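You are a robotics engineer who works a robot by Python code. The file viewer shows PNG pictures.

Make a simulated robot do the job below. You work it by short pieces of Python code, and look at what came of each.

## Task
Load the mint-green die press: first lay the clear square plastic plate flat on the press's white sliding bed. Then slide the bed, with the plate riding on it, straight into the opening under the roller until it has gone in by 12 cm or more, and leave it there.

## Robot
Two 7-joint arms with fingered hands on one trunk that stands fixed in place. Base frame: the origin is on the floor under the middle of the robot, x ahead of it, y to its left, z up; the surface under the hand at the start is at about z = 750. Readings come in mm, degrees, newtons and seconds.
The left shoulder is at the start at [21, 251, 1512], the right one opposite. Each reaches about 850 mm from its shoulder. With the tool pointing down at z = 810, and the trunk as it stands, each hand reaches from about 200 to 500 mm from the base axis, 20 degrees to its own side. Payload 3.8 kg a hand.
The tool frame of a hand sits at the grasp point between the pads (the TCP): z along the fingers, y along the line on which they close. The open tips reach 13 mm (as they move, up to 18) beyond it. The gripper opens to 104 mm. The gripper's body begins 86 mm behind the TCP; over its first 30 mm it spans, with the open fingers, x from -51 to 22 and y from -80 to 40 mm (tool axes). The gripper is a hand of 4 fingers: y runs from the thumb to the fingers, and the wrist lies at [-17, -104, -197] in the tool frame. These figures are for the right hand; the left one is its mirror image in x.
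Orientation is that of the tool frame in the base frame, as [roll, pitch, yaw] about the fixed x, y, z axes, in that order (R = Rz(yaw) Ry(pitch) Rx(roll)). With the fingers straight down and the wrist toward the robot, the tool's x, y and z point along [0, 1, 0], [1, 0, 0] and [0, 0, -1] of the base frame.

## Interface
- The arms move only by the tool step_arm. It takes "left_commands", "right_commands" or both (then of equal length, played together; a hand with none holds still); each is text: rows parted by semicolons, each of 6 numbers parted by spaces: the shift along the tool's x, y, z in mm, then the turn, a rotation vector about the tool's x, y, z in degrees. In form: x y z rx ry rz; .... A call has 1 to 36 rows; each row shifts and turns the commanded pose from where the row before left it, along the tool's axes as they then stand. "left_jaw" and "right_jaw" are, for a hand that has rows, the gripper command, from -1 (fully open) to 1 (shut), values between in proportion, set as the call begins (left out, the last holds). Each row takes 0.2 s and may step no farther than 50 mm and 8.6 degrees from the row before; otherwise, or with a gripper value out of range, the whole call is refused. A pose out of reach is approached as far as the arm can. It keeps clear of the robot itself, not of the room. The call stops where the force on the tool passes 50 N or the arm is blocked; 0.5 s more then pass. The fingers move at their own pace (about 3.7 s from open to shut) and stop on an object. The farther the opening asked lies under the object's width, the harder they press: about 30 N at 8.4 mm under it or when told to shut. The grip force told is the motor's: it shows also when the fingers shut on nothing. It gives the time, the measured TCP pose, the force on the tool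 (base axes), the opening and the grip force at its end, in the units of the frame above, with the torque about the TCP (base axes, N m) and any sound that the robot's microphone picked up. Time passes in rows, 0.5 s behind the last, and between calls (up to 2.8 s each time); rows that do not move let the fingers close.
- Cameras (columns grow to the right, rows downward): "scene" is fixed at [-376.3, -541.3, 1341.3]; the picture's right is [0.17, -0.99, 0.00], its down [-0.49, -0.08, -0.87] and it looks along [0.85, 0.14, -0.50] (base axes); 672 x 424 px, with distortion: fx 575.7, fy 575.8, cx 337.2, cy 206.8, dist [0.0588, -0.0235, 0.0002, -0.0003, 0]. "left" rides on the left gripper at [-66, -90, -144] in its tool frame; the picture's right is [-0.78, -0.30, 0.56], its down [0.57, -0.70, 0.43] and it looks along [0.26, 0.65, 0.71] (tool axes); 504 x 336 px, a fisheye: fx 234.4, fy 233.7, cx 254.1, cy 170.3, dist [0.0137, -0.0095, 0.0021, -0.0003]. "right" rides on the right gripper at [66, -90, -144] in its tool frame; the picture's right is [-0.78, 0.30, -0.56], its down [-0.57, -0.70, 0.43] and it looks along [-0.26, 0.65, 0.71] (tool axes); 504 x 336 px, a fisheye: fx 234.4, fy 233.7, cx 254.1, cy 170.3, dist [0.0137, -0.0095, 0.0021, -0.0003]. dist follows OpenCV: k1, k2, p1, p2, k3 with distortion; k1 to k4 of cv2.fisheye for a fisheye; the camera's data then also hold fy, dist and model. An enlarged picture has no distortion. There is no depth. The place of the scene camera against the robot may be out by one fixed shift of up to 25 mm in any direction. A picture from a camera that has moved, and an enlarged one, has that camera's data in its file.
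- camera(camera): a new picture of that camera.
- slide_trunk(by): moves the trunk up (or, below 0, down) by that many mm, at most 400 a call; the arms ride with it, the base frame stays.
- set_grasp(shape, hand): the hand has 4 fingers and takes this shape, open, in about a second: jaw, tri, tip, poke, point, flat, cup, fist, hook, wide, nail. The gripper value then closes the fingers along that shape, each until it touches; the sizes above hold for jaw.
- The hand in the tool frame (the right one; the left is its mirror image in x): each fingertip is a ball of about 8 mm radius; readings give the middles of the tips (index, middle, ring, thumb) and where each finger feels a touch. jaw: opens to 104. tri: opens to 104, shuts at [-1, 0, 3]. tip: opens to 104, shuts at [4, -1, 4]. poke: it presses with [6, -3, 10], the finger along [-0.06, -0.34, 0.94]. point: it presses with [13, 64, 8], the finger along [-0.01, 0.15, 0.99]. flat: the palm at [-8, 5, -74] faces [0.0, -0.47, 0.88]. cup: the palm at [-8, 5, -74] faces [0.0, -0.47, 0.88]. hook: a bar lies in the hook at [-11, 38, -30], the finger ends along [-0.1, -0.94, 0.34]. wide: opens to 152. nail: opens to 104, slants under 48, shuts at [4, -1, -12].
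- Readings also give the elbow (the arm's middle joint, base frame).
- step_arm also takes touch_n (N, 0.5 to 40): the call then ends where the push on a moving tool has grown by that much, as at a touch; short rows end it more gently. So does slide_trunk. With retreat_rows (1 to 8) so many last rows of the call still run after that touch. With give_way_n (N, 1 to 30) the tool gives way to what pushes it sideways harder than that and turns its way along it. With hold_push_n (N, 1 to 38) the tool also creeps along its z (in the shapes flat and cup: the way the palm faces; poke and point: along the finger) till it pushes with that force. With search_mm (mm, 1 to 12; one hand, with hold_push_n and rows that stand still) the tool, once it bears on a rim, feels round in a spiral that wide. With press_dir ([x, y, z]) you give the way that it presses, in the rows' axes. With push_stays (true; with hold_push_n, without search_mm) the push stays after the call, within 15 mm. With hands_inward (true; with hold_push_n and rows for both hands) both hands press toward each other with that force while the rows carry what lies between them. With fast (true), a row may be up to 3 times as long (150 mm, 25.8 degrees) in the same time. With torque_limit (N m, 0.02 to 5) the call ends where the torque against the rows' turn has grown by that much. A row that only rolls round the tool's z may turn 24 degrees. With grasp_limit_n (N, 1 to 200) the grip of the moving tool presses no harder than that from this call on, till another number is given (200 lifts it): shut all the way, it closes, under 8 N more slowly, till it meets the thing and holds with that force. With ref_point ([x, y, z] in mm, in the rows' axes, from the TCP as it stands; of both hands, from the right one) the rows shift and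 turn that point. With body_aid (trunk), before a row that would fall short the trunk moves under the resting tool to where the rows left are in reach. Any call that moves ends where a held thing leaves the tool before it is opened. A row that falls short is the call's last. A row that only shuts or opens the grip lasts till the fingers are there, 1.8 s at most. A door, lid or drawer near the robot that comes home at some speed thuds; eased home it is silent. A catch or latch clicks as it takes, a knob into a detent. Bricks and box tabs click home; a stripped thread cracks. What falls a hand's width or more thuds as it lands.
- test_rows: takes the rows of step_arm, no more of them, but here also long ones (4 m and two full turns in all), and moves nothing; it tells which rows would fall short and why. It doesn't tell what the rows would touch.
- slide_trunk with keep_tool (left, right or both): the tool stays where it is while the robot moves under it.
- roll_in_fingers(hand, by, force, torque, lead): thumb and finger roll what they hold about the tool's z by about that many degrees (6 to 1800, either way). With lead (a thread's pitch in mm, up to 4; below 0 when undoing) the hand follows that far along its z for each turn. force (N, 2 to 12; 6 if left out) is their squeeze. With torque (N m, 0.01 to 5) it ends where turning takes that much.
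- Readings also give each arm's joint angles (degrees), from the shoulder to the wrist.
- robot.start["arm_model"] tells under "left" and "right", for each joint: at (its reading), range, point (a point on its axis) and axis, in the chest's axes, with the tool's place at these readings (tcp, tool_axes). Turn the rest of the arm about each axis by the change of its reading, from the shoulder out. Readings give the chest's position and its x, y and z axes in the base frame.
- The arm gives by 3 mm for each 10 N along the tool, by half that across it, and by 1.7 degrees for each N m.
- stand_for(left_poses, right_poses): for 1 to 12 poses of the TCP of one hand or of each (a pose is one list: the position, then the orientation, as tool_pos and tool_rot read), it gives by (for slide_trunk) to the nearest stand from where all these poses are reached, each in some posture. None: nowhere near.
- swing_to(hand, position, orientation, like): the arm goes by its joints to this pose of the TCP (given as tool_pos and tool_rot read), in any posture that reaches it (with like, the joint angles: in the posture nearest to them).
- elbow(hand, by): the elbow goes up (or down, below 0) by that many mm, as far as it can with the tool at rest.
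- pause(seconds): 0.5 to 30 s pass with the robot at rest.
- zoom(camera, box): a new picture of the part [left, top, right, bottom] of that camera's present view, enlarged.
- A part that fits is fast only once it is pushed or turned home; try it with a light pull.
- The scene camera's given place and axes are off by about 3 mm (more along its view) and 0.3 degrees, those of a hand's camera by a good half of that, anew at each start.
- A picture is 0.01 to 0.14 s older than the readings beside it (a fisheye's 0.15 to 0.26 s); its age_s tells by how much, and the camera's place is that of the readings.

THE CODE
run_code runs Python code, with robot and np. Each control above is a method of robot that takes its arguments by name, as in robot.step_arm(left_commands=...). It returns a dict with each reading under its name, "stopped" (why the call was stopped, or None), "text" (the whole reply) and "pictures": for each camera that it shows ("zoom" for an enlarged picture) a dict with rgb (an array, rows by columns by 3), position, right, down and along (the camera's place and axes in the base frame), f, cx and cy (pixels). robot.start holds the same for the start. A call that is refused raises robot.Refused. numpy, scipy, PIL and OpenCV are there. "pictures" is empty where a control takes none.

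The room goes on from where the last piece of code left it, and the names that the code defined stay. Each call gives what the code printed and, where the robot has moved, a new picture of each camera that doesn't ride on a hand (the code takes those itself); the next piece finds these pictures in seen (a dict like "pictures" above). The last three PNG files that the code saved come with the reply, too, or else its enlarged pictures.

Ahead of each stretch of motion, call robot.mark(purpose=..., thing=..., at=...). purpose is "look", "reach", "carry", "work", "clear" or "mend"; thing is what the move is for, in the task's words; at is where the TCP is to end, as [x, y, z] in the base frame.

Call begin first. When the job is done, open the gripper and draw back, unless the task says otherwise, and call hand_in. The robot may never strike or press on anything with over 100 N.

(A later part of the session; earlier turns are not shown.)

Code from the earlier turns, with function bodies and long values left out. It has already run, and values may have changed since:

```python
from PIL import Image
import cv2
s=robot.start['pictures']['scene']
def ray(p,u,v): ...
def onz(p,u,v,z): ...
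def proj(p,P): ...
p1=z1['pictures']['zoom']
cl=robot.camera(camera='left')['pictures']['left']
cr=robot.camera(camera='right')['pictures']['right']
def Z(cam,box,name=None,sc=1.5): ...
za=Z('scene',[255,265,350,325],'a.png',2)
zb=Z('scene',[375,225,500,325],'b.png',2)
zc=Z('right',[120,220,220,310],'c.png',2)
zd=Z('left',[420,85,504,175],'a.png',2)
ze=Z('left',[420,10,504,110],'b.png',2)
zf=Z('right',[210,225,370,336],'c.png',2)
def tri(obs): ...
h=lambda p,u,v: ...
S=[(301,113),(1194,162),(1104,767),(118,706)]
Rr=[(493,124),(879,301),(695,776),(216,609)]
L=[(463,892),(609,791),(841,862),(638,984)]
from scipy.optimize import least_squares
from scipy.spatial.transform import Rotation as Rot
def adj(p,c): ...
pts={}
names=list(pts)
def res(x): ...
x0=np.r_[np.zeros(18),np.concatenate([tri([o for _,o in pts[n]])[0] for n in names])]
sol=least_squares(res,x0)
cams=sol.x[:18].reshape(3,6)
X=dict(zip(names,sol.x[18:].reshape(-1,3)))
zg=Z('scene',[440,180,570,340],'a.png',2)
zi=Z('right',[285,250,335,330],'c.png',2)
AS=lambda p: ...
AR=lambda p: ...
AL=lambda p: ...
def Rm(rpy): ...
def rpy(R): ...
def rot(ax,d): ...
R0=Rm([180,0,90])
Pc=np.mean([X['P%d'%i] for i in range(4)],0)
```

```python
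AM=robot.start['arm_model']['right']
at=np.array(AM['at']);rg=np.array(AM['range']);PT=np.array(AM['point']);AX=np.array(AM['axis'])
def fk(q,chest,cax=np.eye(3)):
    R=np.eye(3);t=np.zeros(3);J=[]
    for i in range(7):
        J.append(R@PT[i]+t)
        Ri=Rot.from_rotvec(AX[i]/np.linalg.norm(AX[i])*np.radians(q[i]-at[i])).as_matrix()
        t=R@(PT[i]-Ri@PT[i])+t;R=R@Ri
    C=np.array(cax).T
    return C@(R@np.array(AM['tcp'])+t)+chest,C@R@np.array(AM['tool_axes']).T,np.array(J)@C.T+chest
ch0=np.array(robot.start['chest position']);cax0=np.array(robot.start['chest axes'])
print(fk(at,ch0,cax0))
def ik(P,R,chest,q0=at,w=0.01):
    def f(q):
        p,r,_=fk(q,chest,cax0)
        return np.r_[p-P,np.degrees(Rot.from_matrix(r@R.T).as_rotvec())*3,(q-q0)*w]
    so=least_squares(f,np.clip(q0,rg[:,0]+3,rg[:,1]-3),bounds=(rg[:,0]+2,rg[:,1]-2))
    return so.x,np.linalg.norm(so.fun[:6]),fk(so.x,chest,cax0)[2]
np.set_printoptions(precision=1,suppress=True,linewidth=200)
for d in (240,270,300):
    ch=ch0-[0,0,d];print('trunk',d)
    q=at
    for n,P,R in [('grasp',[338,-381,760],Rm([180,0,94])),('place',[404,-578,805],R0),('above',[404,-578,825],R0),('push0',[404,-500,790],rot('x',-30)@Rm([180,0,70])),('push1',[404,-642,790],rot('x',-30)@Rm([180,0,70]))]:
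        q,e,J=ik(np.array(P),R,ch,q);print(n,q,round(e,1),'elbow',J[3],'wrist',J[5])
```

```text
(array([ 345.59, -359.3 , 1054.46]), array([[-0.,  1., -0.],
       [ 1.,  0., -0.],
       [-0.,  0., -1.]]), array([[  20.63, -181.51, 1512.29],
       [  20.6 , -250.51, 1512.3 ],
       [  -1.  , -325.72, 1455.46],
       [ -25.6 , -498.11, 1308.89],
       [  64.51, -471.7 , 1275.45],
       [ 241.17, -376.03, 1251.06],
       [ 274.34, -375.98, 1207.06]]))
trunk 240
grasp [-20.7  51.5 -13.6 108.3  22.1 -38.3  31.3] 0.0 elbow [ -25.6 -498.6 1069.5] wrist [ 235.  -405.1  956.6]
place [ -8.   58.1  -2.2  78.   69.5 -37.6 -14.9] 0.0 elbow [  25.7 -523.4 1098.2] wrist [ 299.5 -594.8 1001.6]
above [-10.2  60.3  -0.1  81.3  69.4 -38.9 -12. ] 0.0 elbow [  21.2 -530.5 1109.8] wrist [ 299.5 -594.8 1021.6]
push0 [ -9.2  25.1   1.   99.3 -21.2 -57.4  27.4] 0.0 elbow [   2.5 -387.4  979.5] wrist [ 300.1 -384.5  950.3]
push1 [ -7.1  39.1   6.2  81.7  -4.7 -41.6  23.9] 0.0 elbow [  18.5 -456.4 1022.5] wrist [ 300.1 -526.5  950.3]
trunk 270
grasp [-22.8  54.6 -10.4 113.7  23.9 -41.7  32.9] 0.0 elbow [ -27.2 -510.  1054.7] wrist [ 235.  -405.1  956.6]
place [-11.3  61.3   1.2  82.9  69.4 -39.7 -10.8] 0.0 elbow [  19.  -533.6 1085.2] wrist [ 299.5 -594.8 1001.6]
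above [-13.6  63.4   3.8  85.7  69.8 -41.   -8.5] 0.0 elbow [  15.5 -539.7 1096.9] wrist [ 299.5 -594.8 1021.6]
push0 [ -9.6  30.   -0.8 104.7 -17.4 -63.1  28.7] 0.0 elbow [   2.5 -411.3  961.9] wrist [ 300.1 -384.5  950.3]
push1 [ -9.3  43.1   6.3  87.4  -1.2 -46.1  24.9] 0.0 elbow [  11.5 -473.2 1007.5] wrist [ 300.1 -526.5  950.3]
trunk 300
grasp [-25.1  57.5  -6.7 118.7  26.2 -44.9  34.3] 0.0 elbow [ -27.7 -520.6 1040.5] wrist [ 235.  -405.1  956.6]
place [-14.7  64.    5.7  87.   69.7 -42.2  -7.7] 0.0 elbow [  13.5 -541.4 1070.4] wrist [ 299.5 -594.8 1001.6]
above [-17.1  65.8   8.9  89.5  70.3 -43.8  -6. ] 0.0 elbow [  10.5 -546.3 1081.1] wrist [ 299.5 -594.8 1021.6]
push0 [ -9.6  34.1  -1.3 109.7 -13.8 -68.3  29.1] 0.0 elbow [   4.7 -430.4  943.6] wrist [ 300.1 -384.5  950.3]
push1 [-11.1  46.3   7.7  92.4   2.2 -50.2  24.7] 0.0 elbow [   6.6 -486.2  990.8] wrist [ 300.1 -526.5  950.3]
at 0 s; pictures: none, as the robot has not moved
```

```python
robot.mark(purpose='reach',thing='clear square plastic plate',at=[338,-378,760])
r=robot.set_grasp(shape='wide',hand='right');print(r['right_fingertips'],r['right_gripper_width'])
r=robot.slide_trunk(by=-250);print(r['text'])
c1=robot.camera(camera='right')['pictures']['right']
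Image.fromarray(c1['rgb']).resize((1008,672),Image.LANCZOS).save('r.png')
c2=robot.camera(camera='left')['pictures']['left']
Image.fromarray(c2['rgb']).resize((1008,672),Image.LANCZOS).save('l.png')
```

```text
[[16.3, 81.7, -13.0], [-10.6, 82.9, -12.3], [-36.8, 79.5, -13.1], [0.3, -83.1, -13.4]] 150.4
time: 4.5
left_tool_pos: [295.2, -43.2, 764.0]
left_tool_rot: [-179.9, -0.1, 90.0]
left_contact_force: [-0.4, 0.6, 0.3]
left_wrist_torque: [0.02, 0.03, -0.03]
left_gripper_width: 103.8
left_gripper_force: 0.1
left_shape: jaw
left_fingertips: [[-11.2, 59.2, 2.9], [10.9, 60.4, 4.2], [34.1, 60.2, -0.5], [-0.5, -59.6, 1.0]]
left_joint angles: [1.2, 1.7, -60.8, 102.6, -33.0, -81.4, 60.1]
left_elbow: [44.5, 235.0, 940.2]
right_tool_pos: [346.9, -361.2, 802.8]
right_tool_rot: [-180.0, -0.1, 90.0]
right_contact_force: [0.4, 0.6, 1.1]
right_wrist_torque: [0.0, -0.02, 0.0]
right_gripper_width: 151.8
right_gripper_force: 0.1
right_shape: wide
right_fingertips: [[15.1, 83.6, -14.7], [-10.6, 82.9, -12.3], [-37.6, 83.8, -16.5], [0.3, -83.1, -13.4]]
right_joint angles: [-23.9, 45.0, -2.0, 122.4, 20.4, -52.9, 30.0]
right_elbow: [-36.7, -480.1, 1043.1]
trunk travel left (down, up): [-412.0, 344.0]
chest position: [22.7, -0.5, 1262.1]
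chest axes: [[0.9983, 0.0001, -0.0576], [0.0, 1.0, 0.0013], [0.0576, -0.0013, 0.9983]]
at 5 s; pictures: scene, r.png, l.png
```

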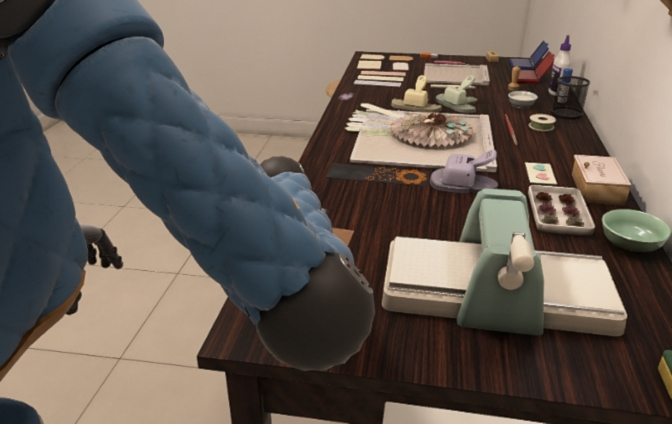

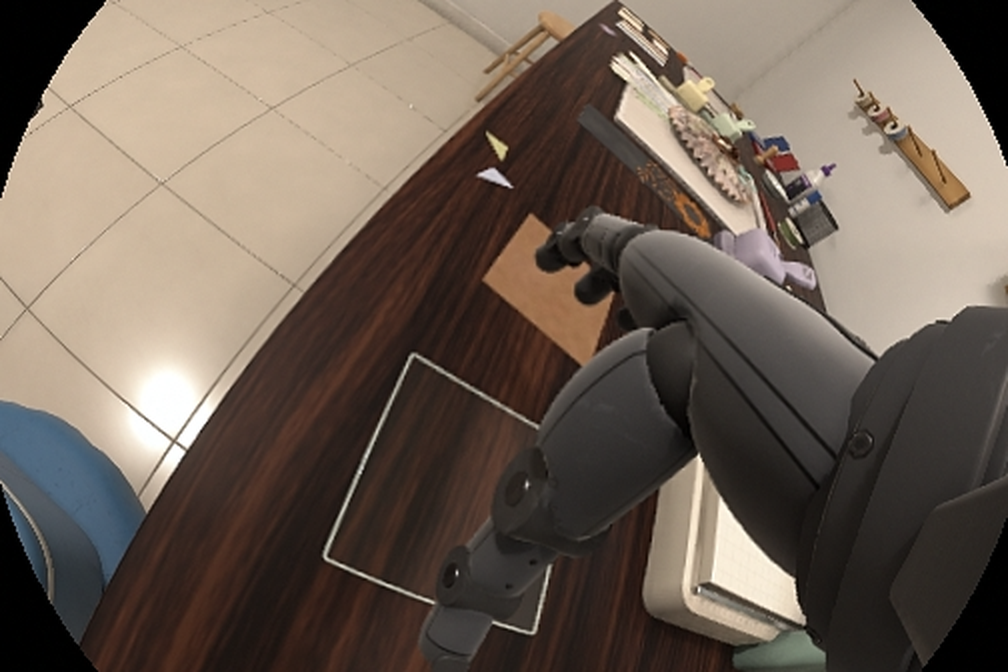

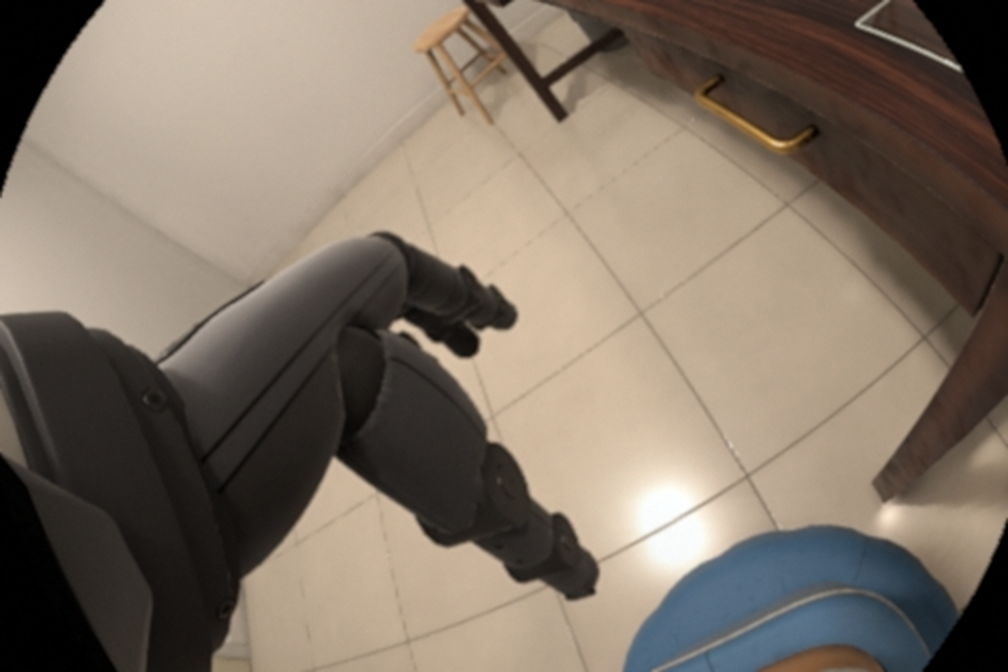

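```python
ya=Z('right',[150,255,200,305],'a.png',2)
yb=Z('right',[185,160,235,210],'b.png',2)
yc=Z('right',[150,165,300,336],'c.png',2)
```

```text
a.png (504, 504, 3) 1599.8
b.png (504, 504, 3) 1880.1
c.png (504, 504, 3) 528.0
at 5 s; pictures: a.png, b.png, c.png
```

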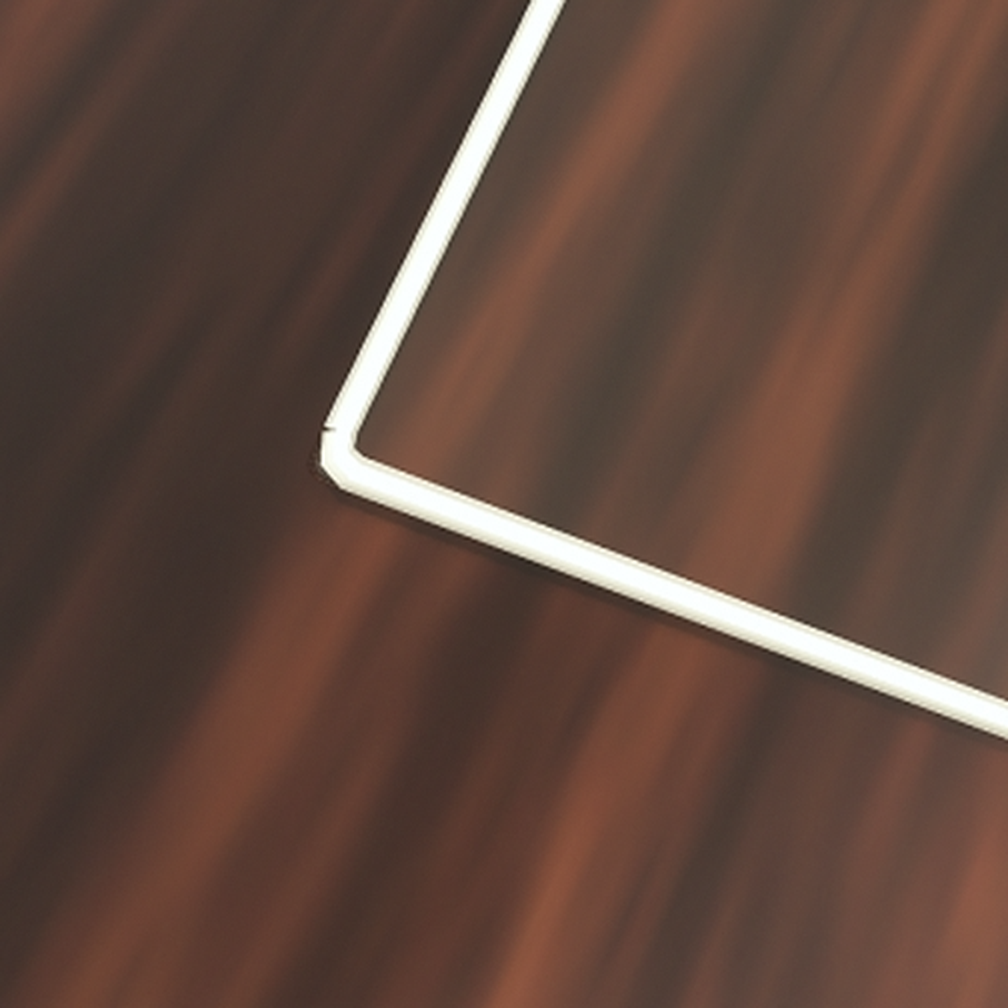

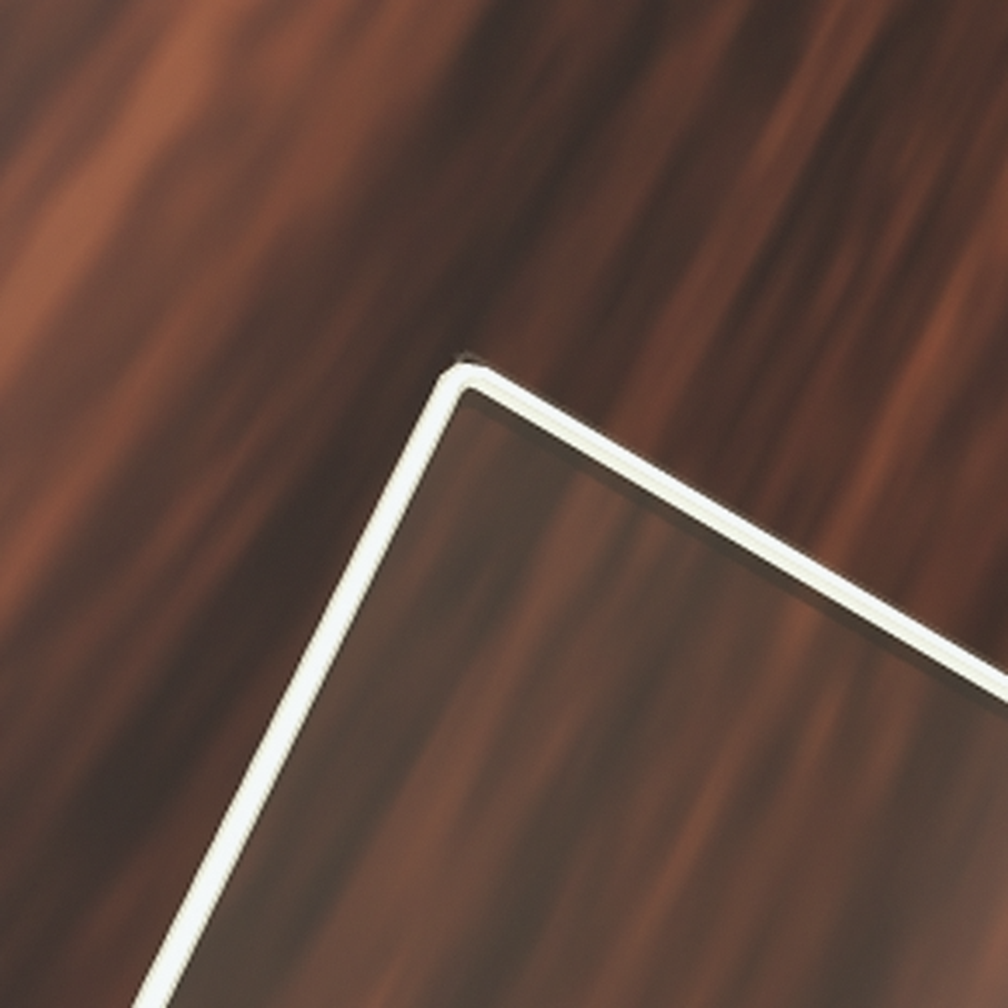

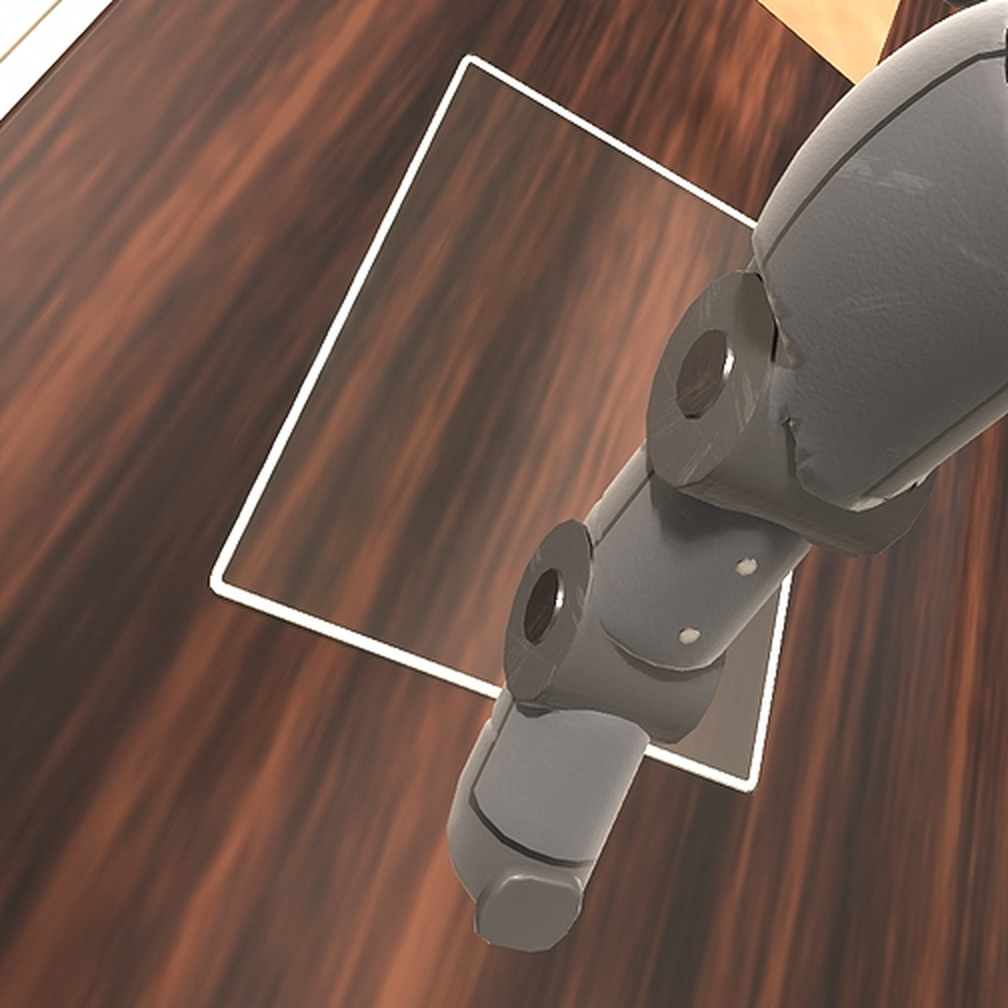

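```python
g=yb['rgb'].astype(float).mean(2)
for col in (300,350,400):
    v0=int(185+(col-240)*0.585)
    print(col,v0-10,g[v0-10:v0+40,col].round().astype(int))
Q=AR(yb)
t1=onz(*h(Q,600,431),755);t2=onz(*h(Q,900,610),755)
for t in (3,4,5,6):
    b=onz(*h(Q,700,544),755-t);d=(t2-t1)/np.linalg.norm(t2-t1);print(t,np.cross(d,b-t1)[2])
print(tri([h(AR(yc),470,59),h(AR(zc),493,124),h(AS(za),301,113)]),tri([h(AR(yc),215,584),h(AR(zc),216,609),h(AS(za),118,706)]),tri([h(AR(yc),752,789),h(AR(zc),695,776),h(AS(za),1104,767)]))
for z in (752,754): print([onz(*h(AR(yc),*uv),z) for uv in [(470,59),(215,584),(752,789)]])
```

```text
300 210 [ 59  57  61  68  72  80 117 170 228 249 246 248 246 235 228 234 238 236 242 238 212 153  83  52  68  70  69  70  70  70  71  74  80  82  81  79  80  80  79  80  80  80  78  79  79  80  79  79  81
  80]
350 239 [ 60  60  60  63  67  74  86 111 181 245 247 247 247 242 231 232 241 239 241 245 231 187 113  56  56  69  66  69  67  65  65  69  70  71  71  71  71  71  70  69  69  69  69  70  68  66  67  67  67
  66]
400 268 [ 60  60  60  61  64  70  81  84 127 217 251 245 247 246 237 232 236 237 237 243 241 223 157  72  43  67  69  68  67  68  67  72  77  80  84  84  84  86  86  85  86  87  87  87  86  87  85  84  84
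  83]
3 -1.404707923723639
4 -0.7614461702380123
5 -0.1181844167524424
6 0.5250773367331276
(array([ 387.4, -323.4,  752. ]), array([1. , 0.3, 0.7])) (array([ 280.5, -331.1,  752.1]), array([0.8, 0.4, 0.4])) (array([ 288.3, -438.5,  751.6]), array([1.1, 0.6, 0.6]))
[array([ 386.3, -322.9,  752. ]), array([ 280.2, -330.4,  752. ]), array([ 287.7, -437. ,  752. ])]
[array([ 385. , -322.6,  754. ]), array([ 279.9, -330. ,  754. ]), array([ 287.4, -435.6,  754. ])]
at 5 s; pictures: none, as the robot has not moved
```

```python
last=r
def pose(r=None):
    r=r or last
    return np.array(r['right_tool_pos'],float),Rm(r['right_tool_rot'])
def rows_from(poses,start=None):
    P,R=start or pose();out=[]
    for P2,R2 in poses:
        out.append(np.r_[R.T@(np.array(P2)-P),np.degrees(Rot.from_matrix(R.T@R2).as_rotvec())]);P,R=np.array(P2,float),R2
    return out
def line(A,B,n,ease=True):
    (P,R),(P2,R2)=A,B;rv=Rot.from_matrix(R.T@R2).as_rotvec();o=[]
    for i in range(1,n+1):
        t=i/n
        if ease:t=t*t*(3-2*t)
        o.append((np.array(P)+(np.array(P2)-np.array(P))*t,R@Rot.from_rotvec(rv*t).as_matrix()))
    return o
txt=lambda rows:'; '.join(' '.join('%.3f'%v for v in w) for w in rows)
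def show(r):
    print('\n'.join(l for l in r['text'].split('\n') if not l.startswith('left_') and not l.startswith('chest axes')));print('stopped:',r['stopped'])
def go(rows,quiet=False,**k):
    global last
    last=robot.step_arm(right_commands=txt(rows),**k)
    if not quiet: show(last)
    return last
def tips(r=None):
    r=r or last;P,R=pose(r);return np.array(r['right_fingertips'])@R.T+P
def cam(c,name):
    p=robot.camera(camera=c)['pictures'][c];im=Image.fromarray(p['rgb']);im.resize((im.width*2,im.height*2),Image.LANCZOS).save(name);return p
Rg=Rm([180,0,94.1])@rot('x',-1.0)
print(np.array([[11.5,58.8,3.6],[-11.3,60.2,3.9],[-.5,-60.6,1.3]])@Rg.T)
Pg=np.array([337.8,-380.5,768])
t=robot.test_rows(right_commands=txt(rows_from([(Pg,Rg),(Pg-[0,0,10],Rg),(Pg+[0,0,55],Rg),(np.array([404.5,-580,823]),R0),(np.array([404.5,-580,802]),R0)])));print(t['text'])
go(rows_from(line(pose(),(Pg,Rg),6)),right_jaw=-0.56);print(tips())
c=cam('right','r.png')
```

```text
[[ 57.9  15.7  -2.6]
 [ 60.9  -7.   -2.8]
 [-60.4  -4.8  -2.4]]
every row is in reach
right fingertips at the last pose, as now bent (base frame): [[487.0, -563.0, 819.0], [487.0, -589.0, 817.0], [488.0, -615.0, 820.0], [320.0, -579.0, 818.0]]
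time: 6.8
right_tool_pos: [335.2, -378.8, 769.4]
right_tool_rot: [179.1, -0.1, 94.2]
right_contact_force: [-0.3, -0.7, -0.1]
right_wrist_torque: [-0.01, 0.01, -0.02]
right_gripper_width: 118.7
right_gripper_force: 0.1
right_shape: wide
right_fingertips: [[12.4, 65.7, -1.6], [-10.0, 67.5, -0.3], [-35.4, 67.3, -3.6], [0.6, -68.3, -2.3]]
right_joint angles: [-27.1, 47.3, -2.8, 115.6, 23.2, -41.0, 25.3]
right_elbow: [-44.1, -488.6, 1059.9]
right joints allow a turn about the tool's z of: [80.0, -30.0]
trunk travel left (down, up): [-412.0, 344.0]
chest position: [22.7, -0.6, 1262.0]
stopped: None
[[ 399.8 -361.6  772.1]
 [ 403.2 -383.8  770.7]
 [ 404.8 -409.2  774. ]
 [ 267.  -383.2  770.6]]
at 7 s; pictures: scene, r.png
```

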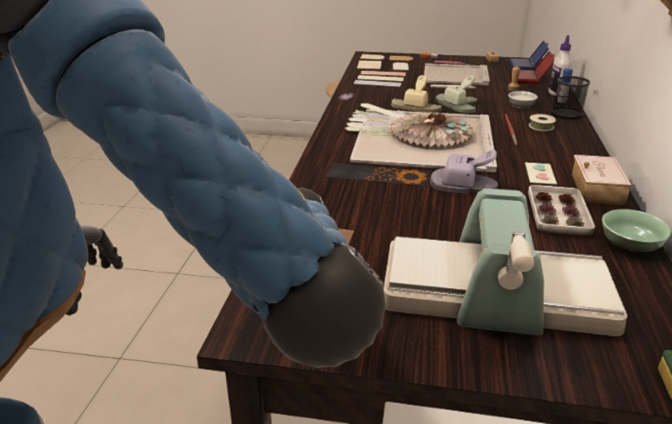

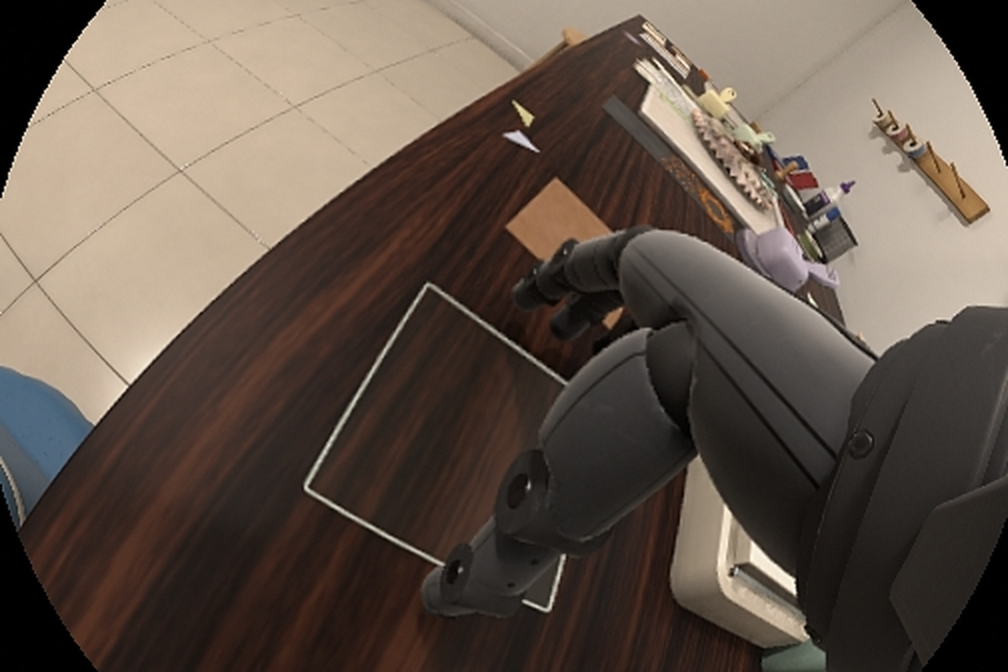

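```python
P,R=pose();print(P+R@[66,-90,-144],c['position'])
yd=Z('right',[145,120,320,320],None)
im=np.array(Image.fromarray(yd['rgb']).resize((1008,1008),Image.LANCZOS))
for u in proj(AR(yd),np.r_[tips(),[X['P%d'%i] for i in range(4)]]): cv2.circle(im,tuple(int(a) for a in u*2+.5),4,(255,0,0),1)
Image.fromarray(im).save('a.png')
ye=Z('left',[440,0,504,60],'b.png',2)
```

```text
[ 238.4 -320.   912.1] [ 239.1 -320.7  911.3]
None (504, 504, 3) 480.9
b.png (504, 504, 3) 341.4
at 7 s; pictures: a.png, b.png
```

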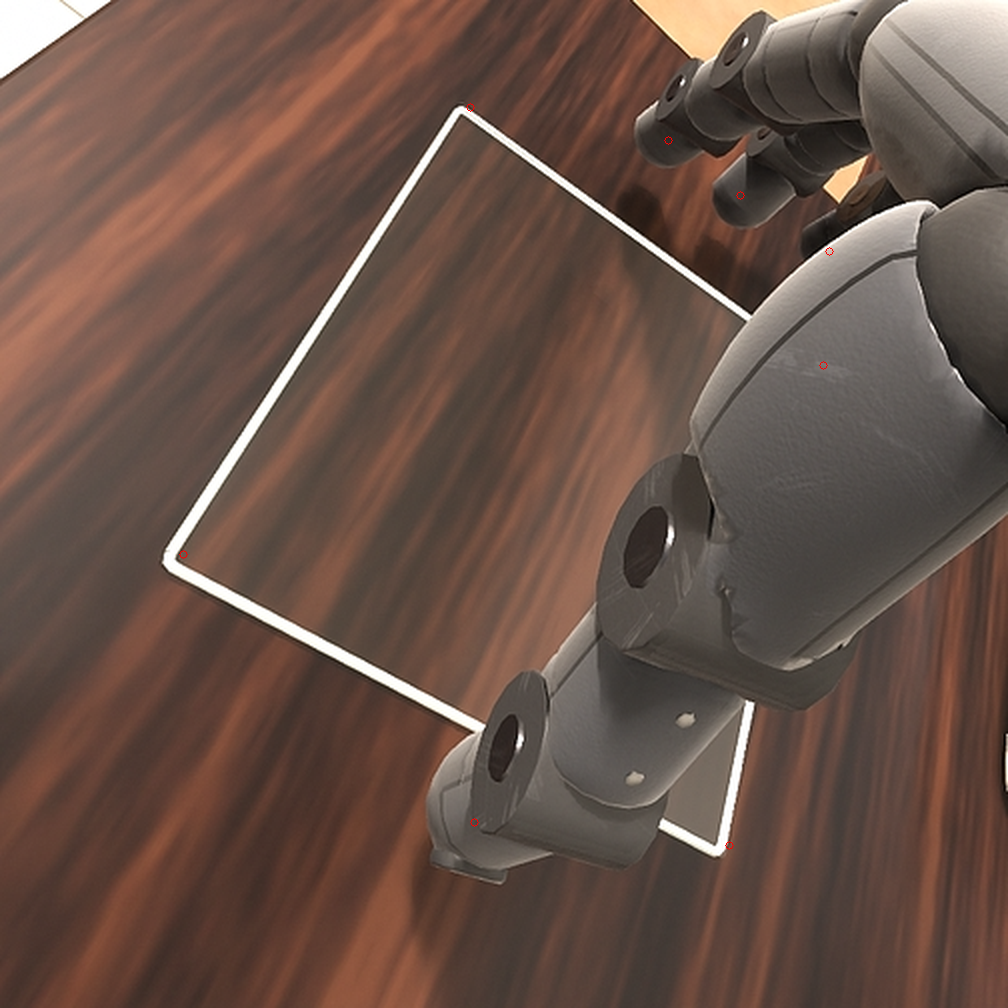

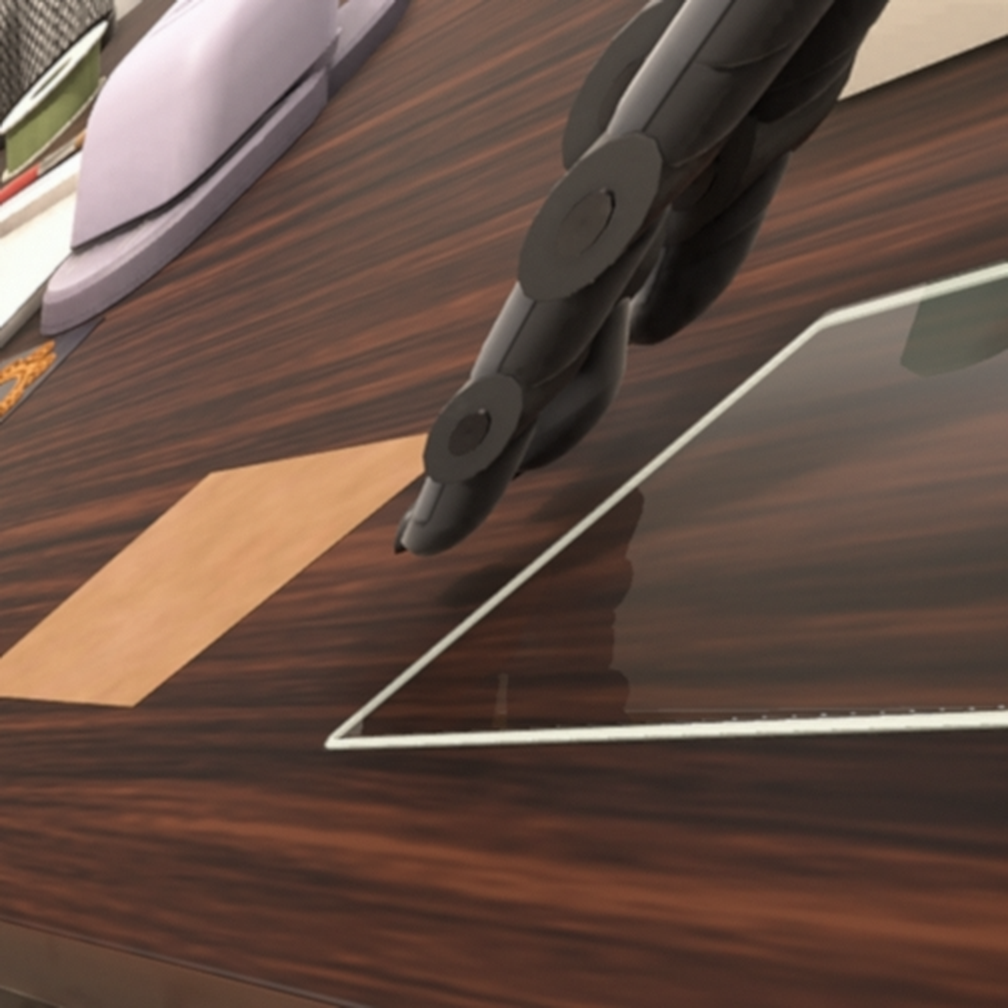

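```python
Rg2=Rg@rot('y',-2.0)@rot('x',-0.15)
poses=line((Pg,Rg),(Pg+[0.8,0,-7],Rg2),2,False)+line((Pg+[0.8,0,-7],Rg2),(Pg+[0.8,0,-17],Rg2),7,False)
go(rows_from(poses,(Pg,Rg)),touch_n=2.5);print(tips())
if last['stopped']:
    go([np.zeros(6)]*7,right_jaw=1-2*100/152,grasp_limit_n=10,hold_push_n=3);print(tips())
yd=Z('right',[145,120,320,320],'a.png',2)
ye=Z('left',[440,0,504,60],'b.png',2)
```

```text
time: 9.1
right_tool_pos: [338.5, -378.0, 755.6]
right_tool_rot: [179.1, 1.9, 94.1]
right_contact_force: [0.7, 0.2, 0.1]
right_wrist_torque: [0.02, -0.04, -0.03]
right_gripper_width: 118.7
right_gripper_force: 0.1
right_shape: wide
right_fingertips: [[12.4, 65.7, -1.6], [-10.0, 67.5, -0.3], [-35.4, 67.3, -3.6], [0.6, -68.3, -2.3]]
right_joint angles: [-25.4, 44.7, -4.5, 113.9, 19.1, -41.6, 24.8]
right_elbow: [-45.9, -477.3, 1043.0]
right joints allow a turn about the tool's z of: [70.0, -30.0]
trunk travel left (down, up): [-412.0, 344.0]
chest position: [22.7, -0.5, 1261.9]
stopped in row 9 (right hand): the force on the tool changed by as much as was asked; the commanded pose now lies on the row's line, as far along as the tool got
stopped: stopped in row 9 (right hand): the force on the tool changed by as much as was asked; the commanded pose now lies on the row's line, as far along as the tool got
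[[ 403.1 -360.9  757.8]
 [ 406.5 -383.1  757.3]
 [ 408.1 -408.3  761.4]
 [ 270.3 -382.2  756.8]]
time: 11.6
right_tool_pos: [338.7, -377.7, 760.9]
right_tool_rot: [178.8, 1.9, 94.0]
right_contact_force: [-0.6, 0.1, 4.4]
right_mean force: [0.44, 0.24, 4.46]
right_wrist_torque: [0.1, -0.01, -0.07]
right_gripper_width: 99.4
right_gripper_force: 3.0
right_shape: wide
right_fingertips: [[12.2, 56.3, 4.5], [-10.8, 57.9, 3.1], [-33.3, 53.4, 0.1], [0.2, -59.4, 0.1]]
right_touch: [[12.0, 53.5, 9.7], [-11.0, 53.8, 10.7], -, [-0.1, -55.9, 6.9]]
right_joint angles: [-25.5, 45.0, -4.1, 114.6, 19.3, -41.9, 25.0]
right_elbow: [-41.7, -478.7, 1046.6]
right joints allow a turn about the tool's z of: [70.0, -30.0]
trunk travel left (down, up): [-412.0, 344.0]
chest position: [22.3, -0.2, 1262.0]
stopped: None
[[ 394.1 -361.7  757.2]
 [ 397.3 -384.5  759.4]
 [ 394.3 -407.1  763. ]
 [ 279.4 -381.7  759.6]]
a.png (504, 504, 3) 480.9
b.png (504, 504, 3) 341.4
at 12 s; pictures: scene, a.png, b.png
```

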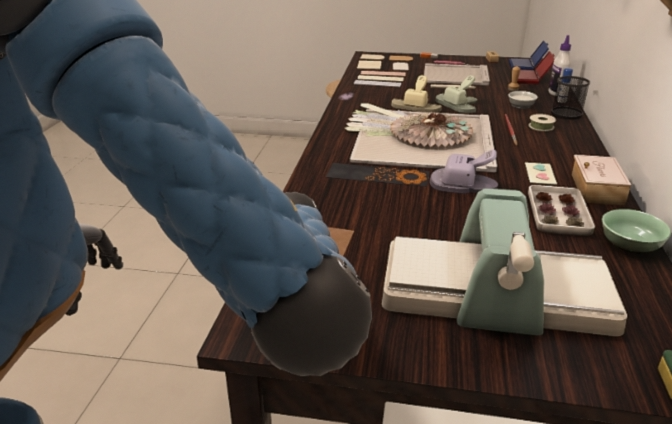

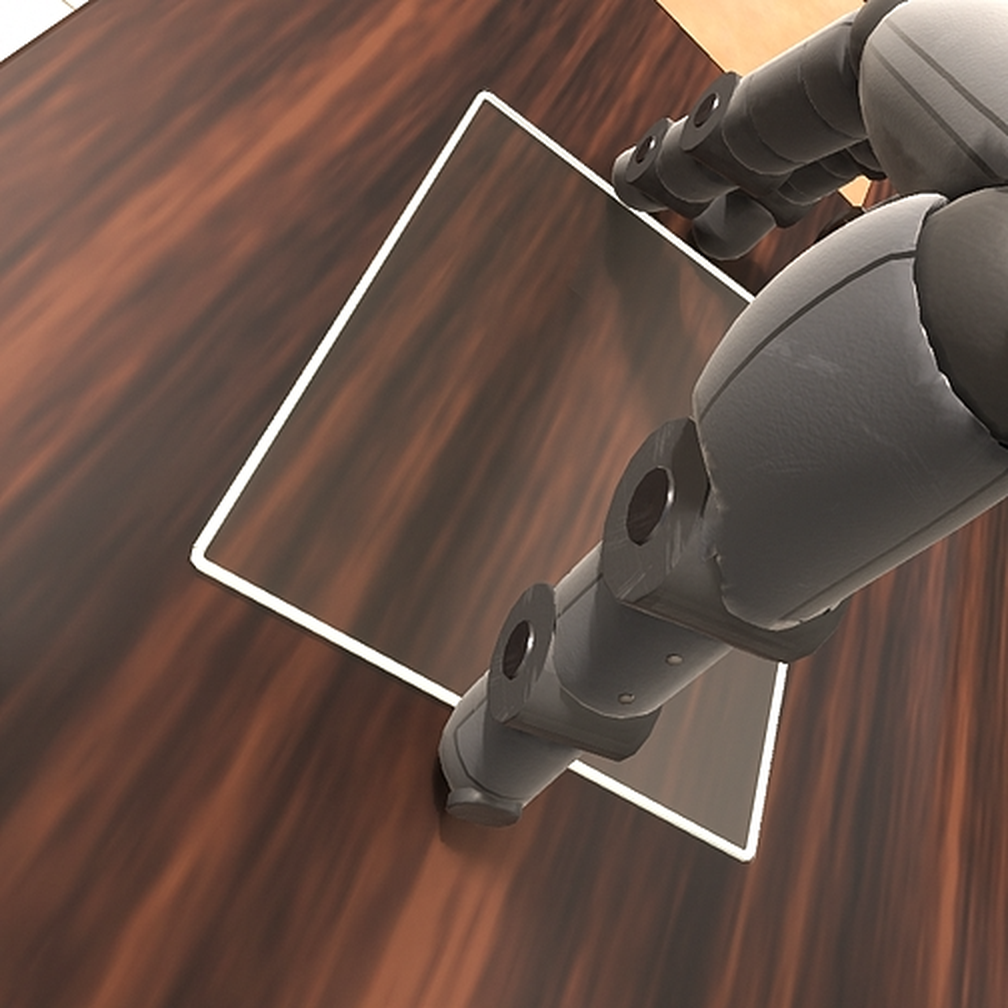

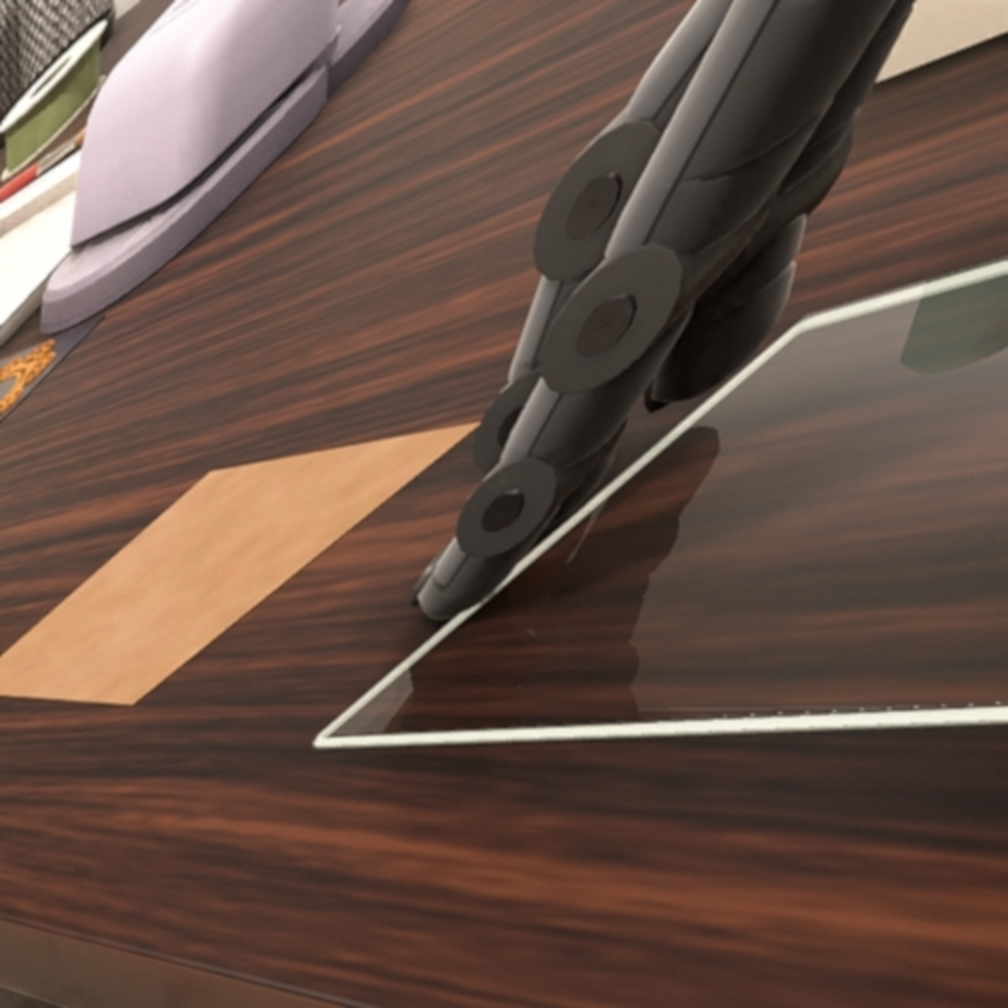

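```python
for a,b in [((757,252),(720,78)),((754,262),(700,97)),((808,316),(782,149)),((819,313),(815,131))]:
    print('handle',tri([h(AL(cl),*a),h(AL(c2),*b)]))
print('edge',[onz(*h(AR(yd),*uv),750) for uv in [(0,62),(88,0)]],[onz(*h(AR(c),*uv),750) for uv in [(20,528),(130,385),(270,250)]])
def Rup(az,tilt):
    # thumb up; az = heading of the fingers (deg, 0=+x, -90=-y); tilt = downward
    B=np.array([[0,-1,0],[0,0,-1],[1,0,0.]]).T
    return rot('z',az)@rot('y',tilt)@B
ch=np.array(last['chest position']);cax0=np.array(last['chest axes']);qn=np.array(last['right_joint angles'])
for n,P,az in [('side',[330,-245,752],-90),('side',[330,-245,752],-70),('side',[330,-245,752],-50),('side',[330,-245,752],-30),('near',[170,-400,752],0),('bed',[404,-498,805],-90),('bed',[404,-498,805],-70),('bed',[404,-498,805],-50),('push',[415,-645,853],-90)]:
    R=Rup(az,5);q,e,J=ik(np.array(P),R,ch,qn);print(n,az,q,round(e,1),'elbow',J[3],'wrist',J[5],robot.stand_for(right_poses=[[*P,*rpy(R)]])['text'],'| left',robot.stand_for(left_poses=[[*P,*rpy(R)]])['text'])
```

```text
handle (array([ 517.3, -276.6,  676.4]), array([8., 8.]))
handle (array([ 519.1, -261.1,  666.8]), array([0.2, 0.2]))
handle (array([ 421.2, -264.6,  662.5]), array([1.5, 1.5]))
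handle (array([ 402.3, -274.6,  684. ]), array([5., 5.]))
edge [array([ 326.5, -261.6,  750. ]), array([ 345.8, -261.3,  750. ])] [array([ 204.4, -261.6,  750. ]), array([ 267.2, -260.9,  750. ]), array([ 346.3, -260.7,  750. ])]
side -90 [  39.6   14.4  -87.1   74.3   23.5 -113.   -21.5] 0.0 elbow [ 231.6 -300.4 1005.6] wrist [346.8 -58.3 873.2] by: -100.0 | left by: -100.0
side -70 [  18.2   15.7  -66.    86.2  -16.2 -110.5  -52. ] 0.0 elbow [ 134.7 -309.8  958.2] wrist [281.9 -63.8 873.2] by: -100.0 | left by: -100.0
side -50 [  9.9  22.1 -65.6  96.5 -28.3 -99.8 -65.9] 0.0 elbow [  88.7 -345.2  956.6] wrist [222.8 -91.2 873.2] by: 100.0 | left by: -100.0
side -30 [  1.1  29.9 -62.4 104.5 -36.6 -83.5 -78.1] 0.0 elbow [  43.3 -387.   969.1] wrist [ 176.7 -137.2  873.2] by: 0.0 | left by: None
near 0 [-43.1  62.6 -41.4 107.4 -76.  -47.  -49.4] 0.0 elbow [ -63.9 -526.1 1131.6] wrist [ -16.7 -383.2  873.2] by: 0.0 | left by: None
bed -90 [  26.    37.7  -46.2   80.7    2.4 -100.1  -59.4] 0.0 elbow [ 163.3 -429.1 1022.6] wrist [ 420.7 -311.3  926.2] by: -100.0 | left by: None
bed -70 [ 16.9  45.4 -46.3  94.3  -3.1 -90.1 -67.3] 0.0 elbow [ 117.5 -463.3 1031.9] wrist [ 355.9 -316.8  926.2] by: 0.0 | left by: None
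bed -50 [  6.9  53.8 -44.2 102.9  -8.3 -74.8 -74.3] 0.0 elbow [  75.2 -496.8 1056.7] wrist [ 296.8 -344.2  926.2] by: 0.0 | left by: None
push -90 [ 26.5  50.2 -37.4  74.8   9.1 -87.2 -71.7] 0.0 elbow [ 149.3 -484.9 1068.9] wrist [ 431.7 -458.3  974.2] by: -100.0 | left by: None
at 12 s; pictures: scene
```

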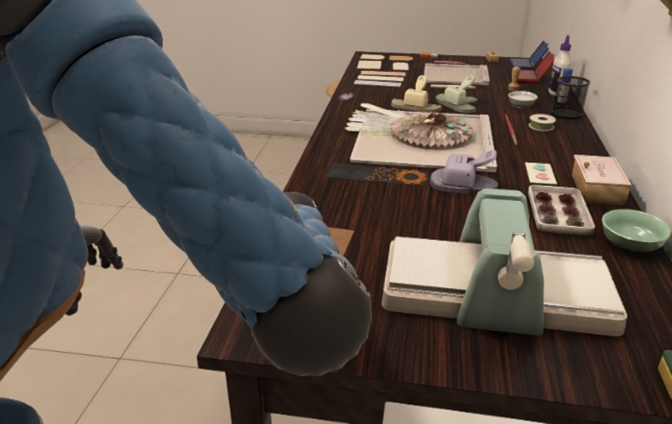

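```python
P,R=pose()
Pd=P+[0,98,0];Rd=Rm([178.8,0.5,90])
robot.mark(purpose='work',thing='clear square plastic plate',at=list(Pd))
go(rows_from(line((P,R),(Pd,Rd),13)),hold_push_n=4);print(tips())
yd=Z('right',[145,120,320,320],'a.png',2)
c3=cam('left','l.png')
```

```text
time: 14.6
right_tool_pos: [338.3, -281.3, 763.3]
right_tool_rot: [178.6, 1.0, 90.5]
right_contact_force: [0.2, -1.9, 5.0]
right_wrist_torque: [-0.01, -0.08, -0.04]
right_gripper_width: 93.6
right_gripper_force: 0.2
right_shape: wide
right_fingertips: [[11.4, 50.7, 4.5], [-10.9, 55.9, 3.9], [-33.5, 48.5, 0.4], [-1.3, -56.7, 2.2]]
right_touch: [[12.4, 50.8, 11.0], -, -, [-0.7, -53.3, 8.9]]
right_joint angles: [-20.8, 29.1, -11.4, 120.7, 2.5, -54.8, 28.6]
right_elbow: [-47.6, -400.8, 990.1]
right joints allow a turn about the tool's z of: [40.0, -280.0]
trunk travel left (down, up): [-412.0, 344.0]
chest position: [22.4, -0.0, 1262.0]
stopped: None
[[ 389.  -269.5  759.8]
 [ 394.4 -291.8  761. ]
 [ 387.1 -314.4  764.7]
 [ 281.7 -283.2  759.7]]
a.png (504, 504, 3) 480.9
at 15 s; pictures: scene, a.png, l.png
```

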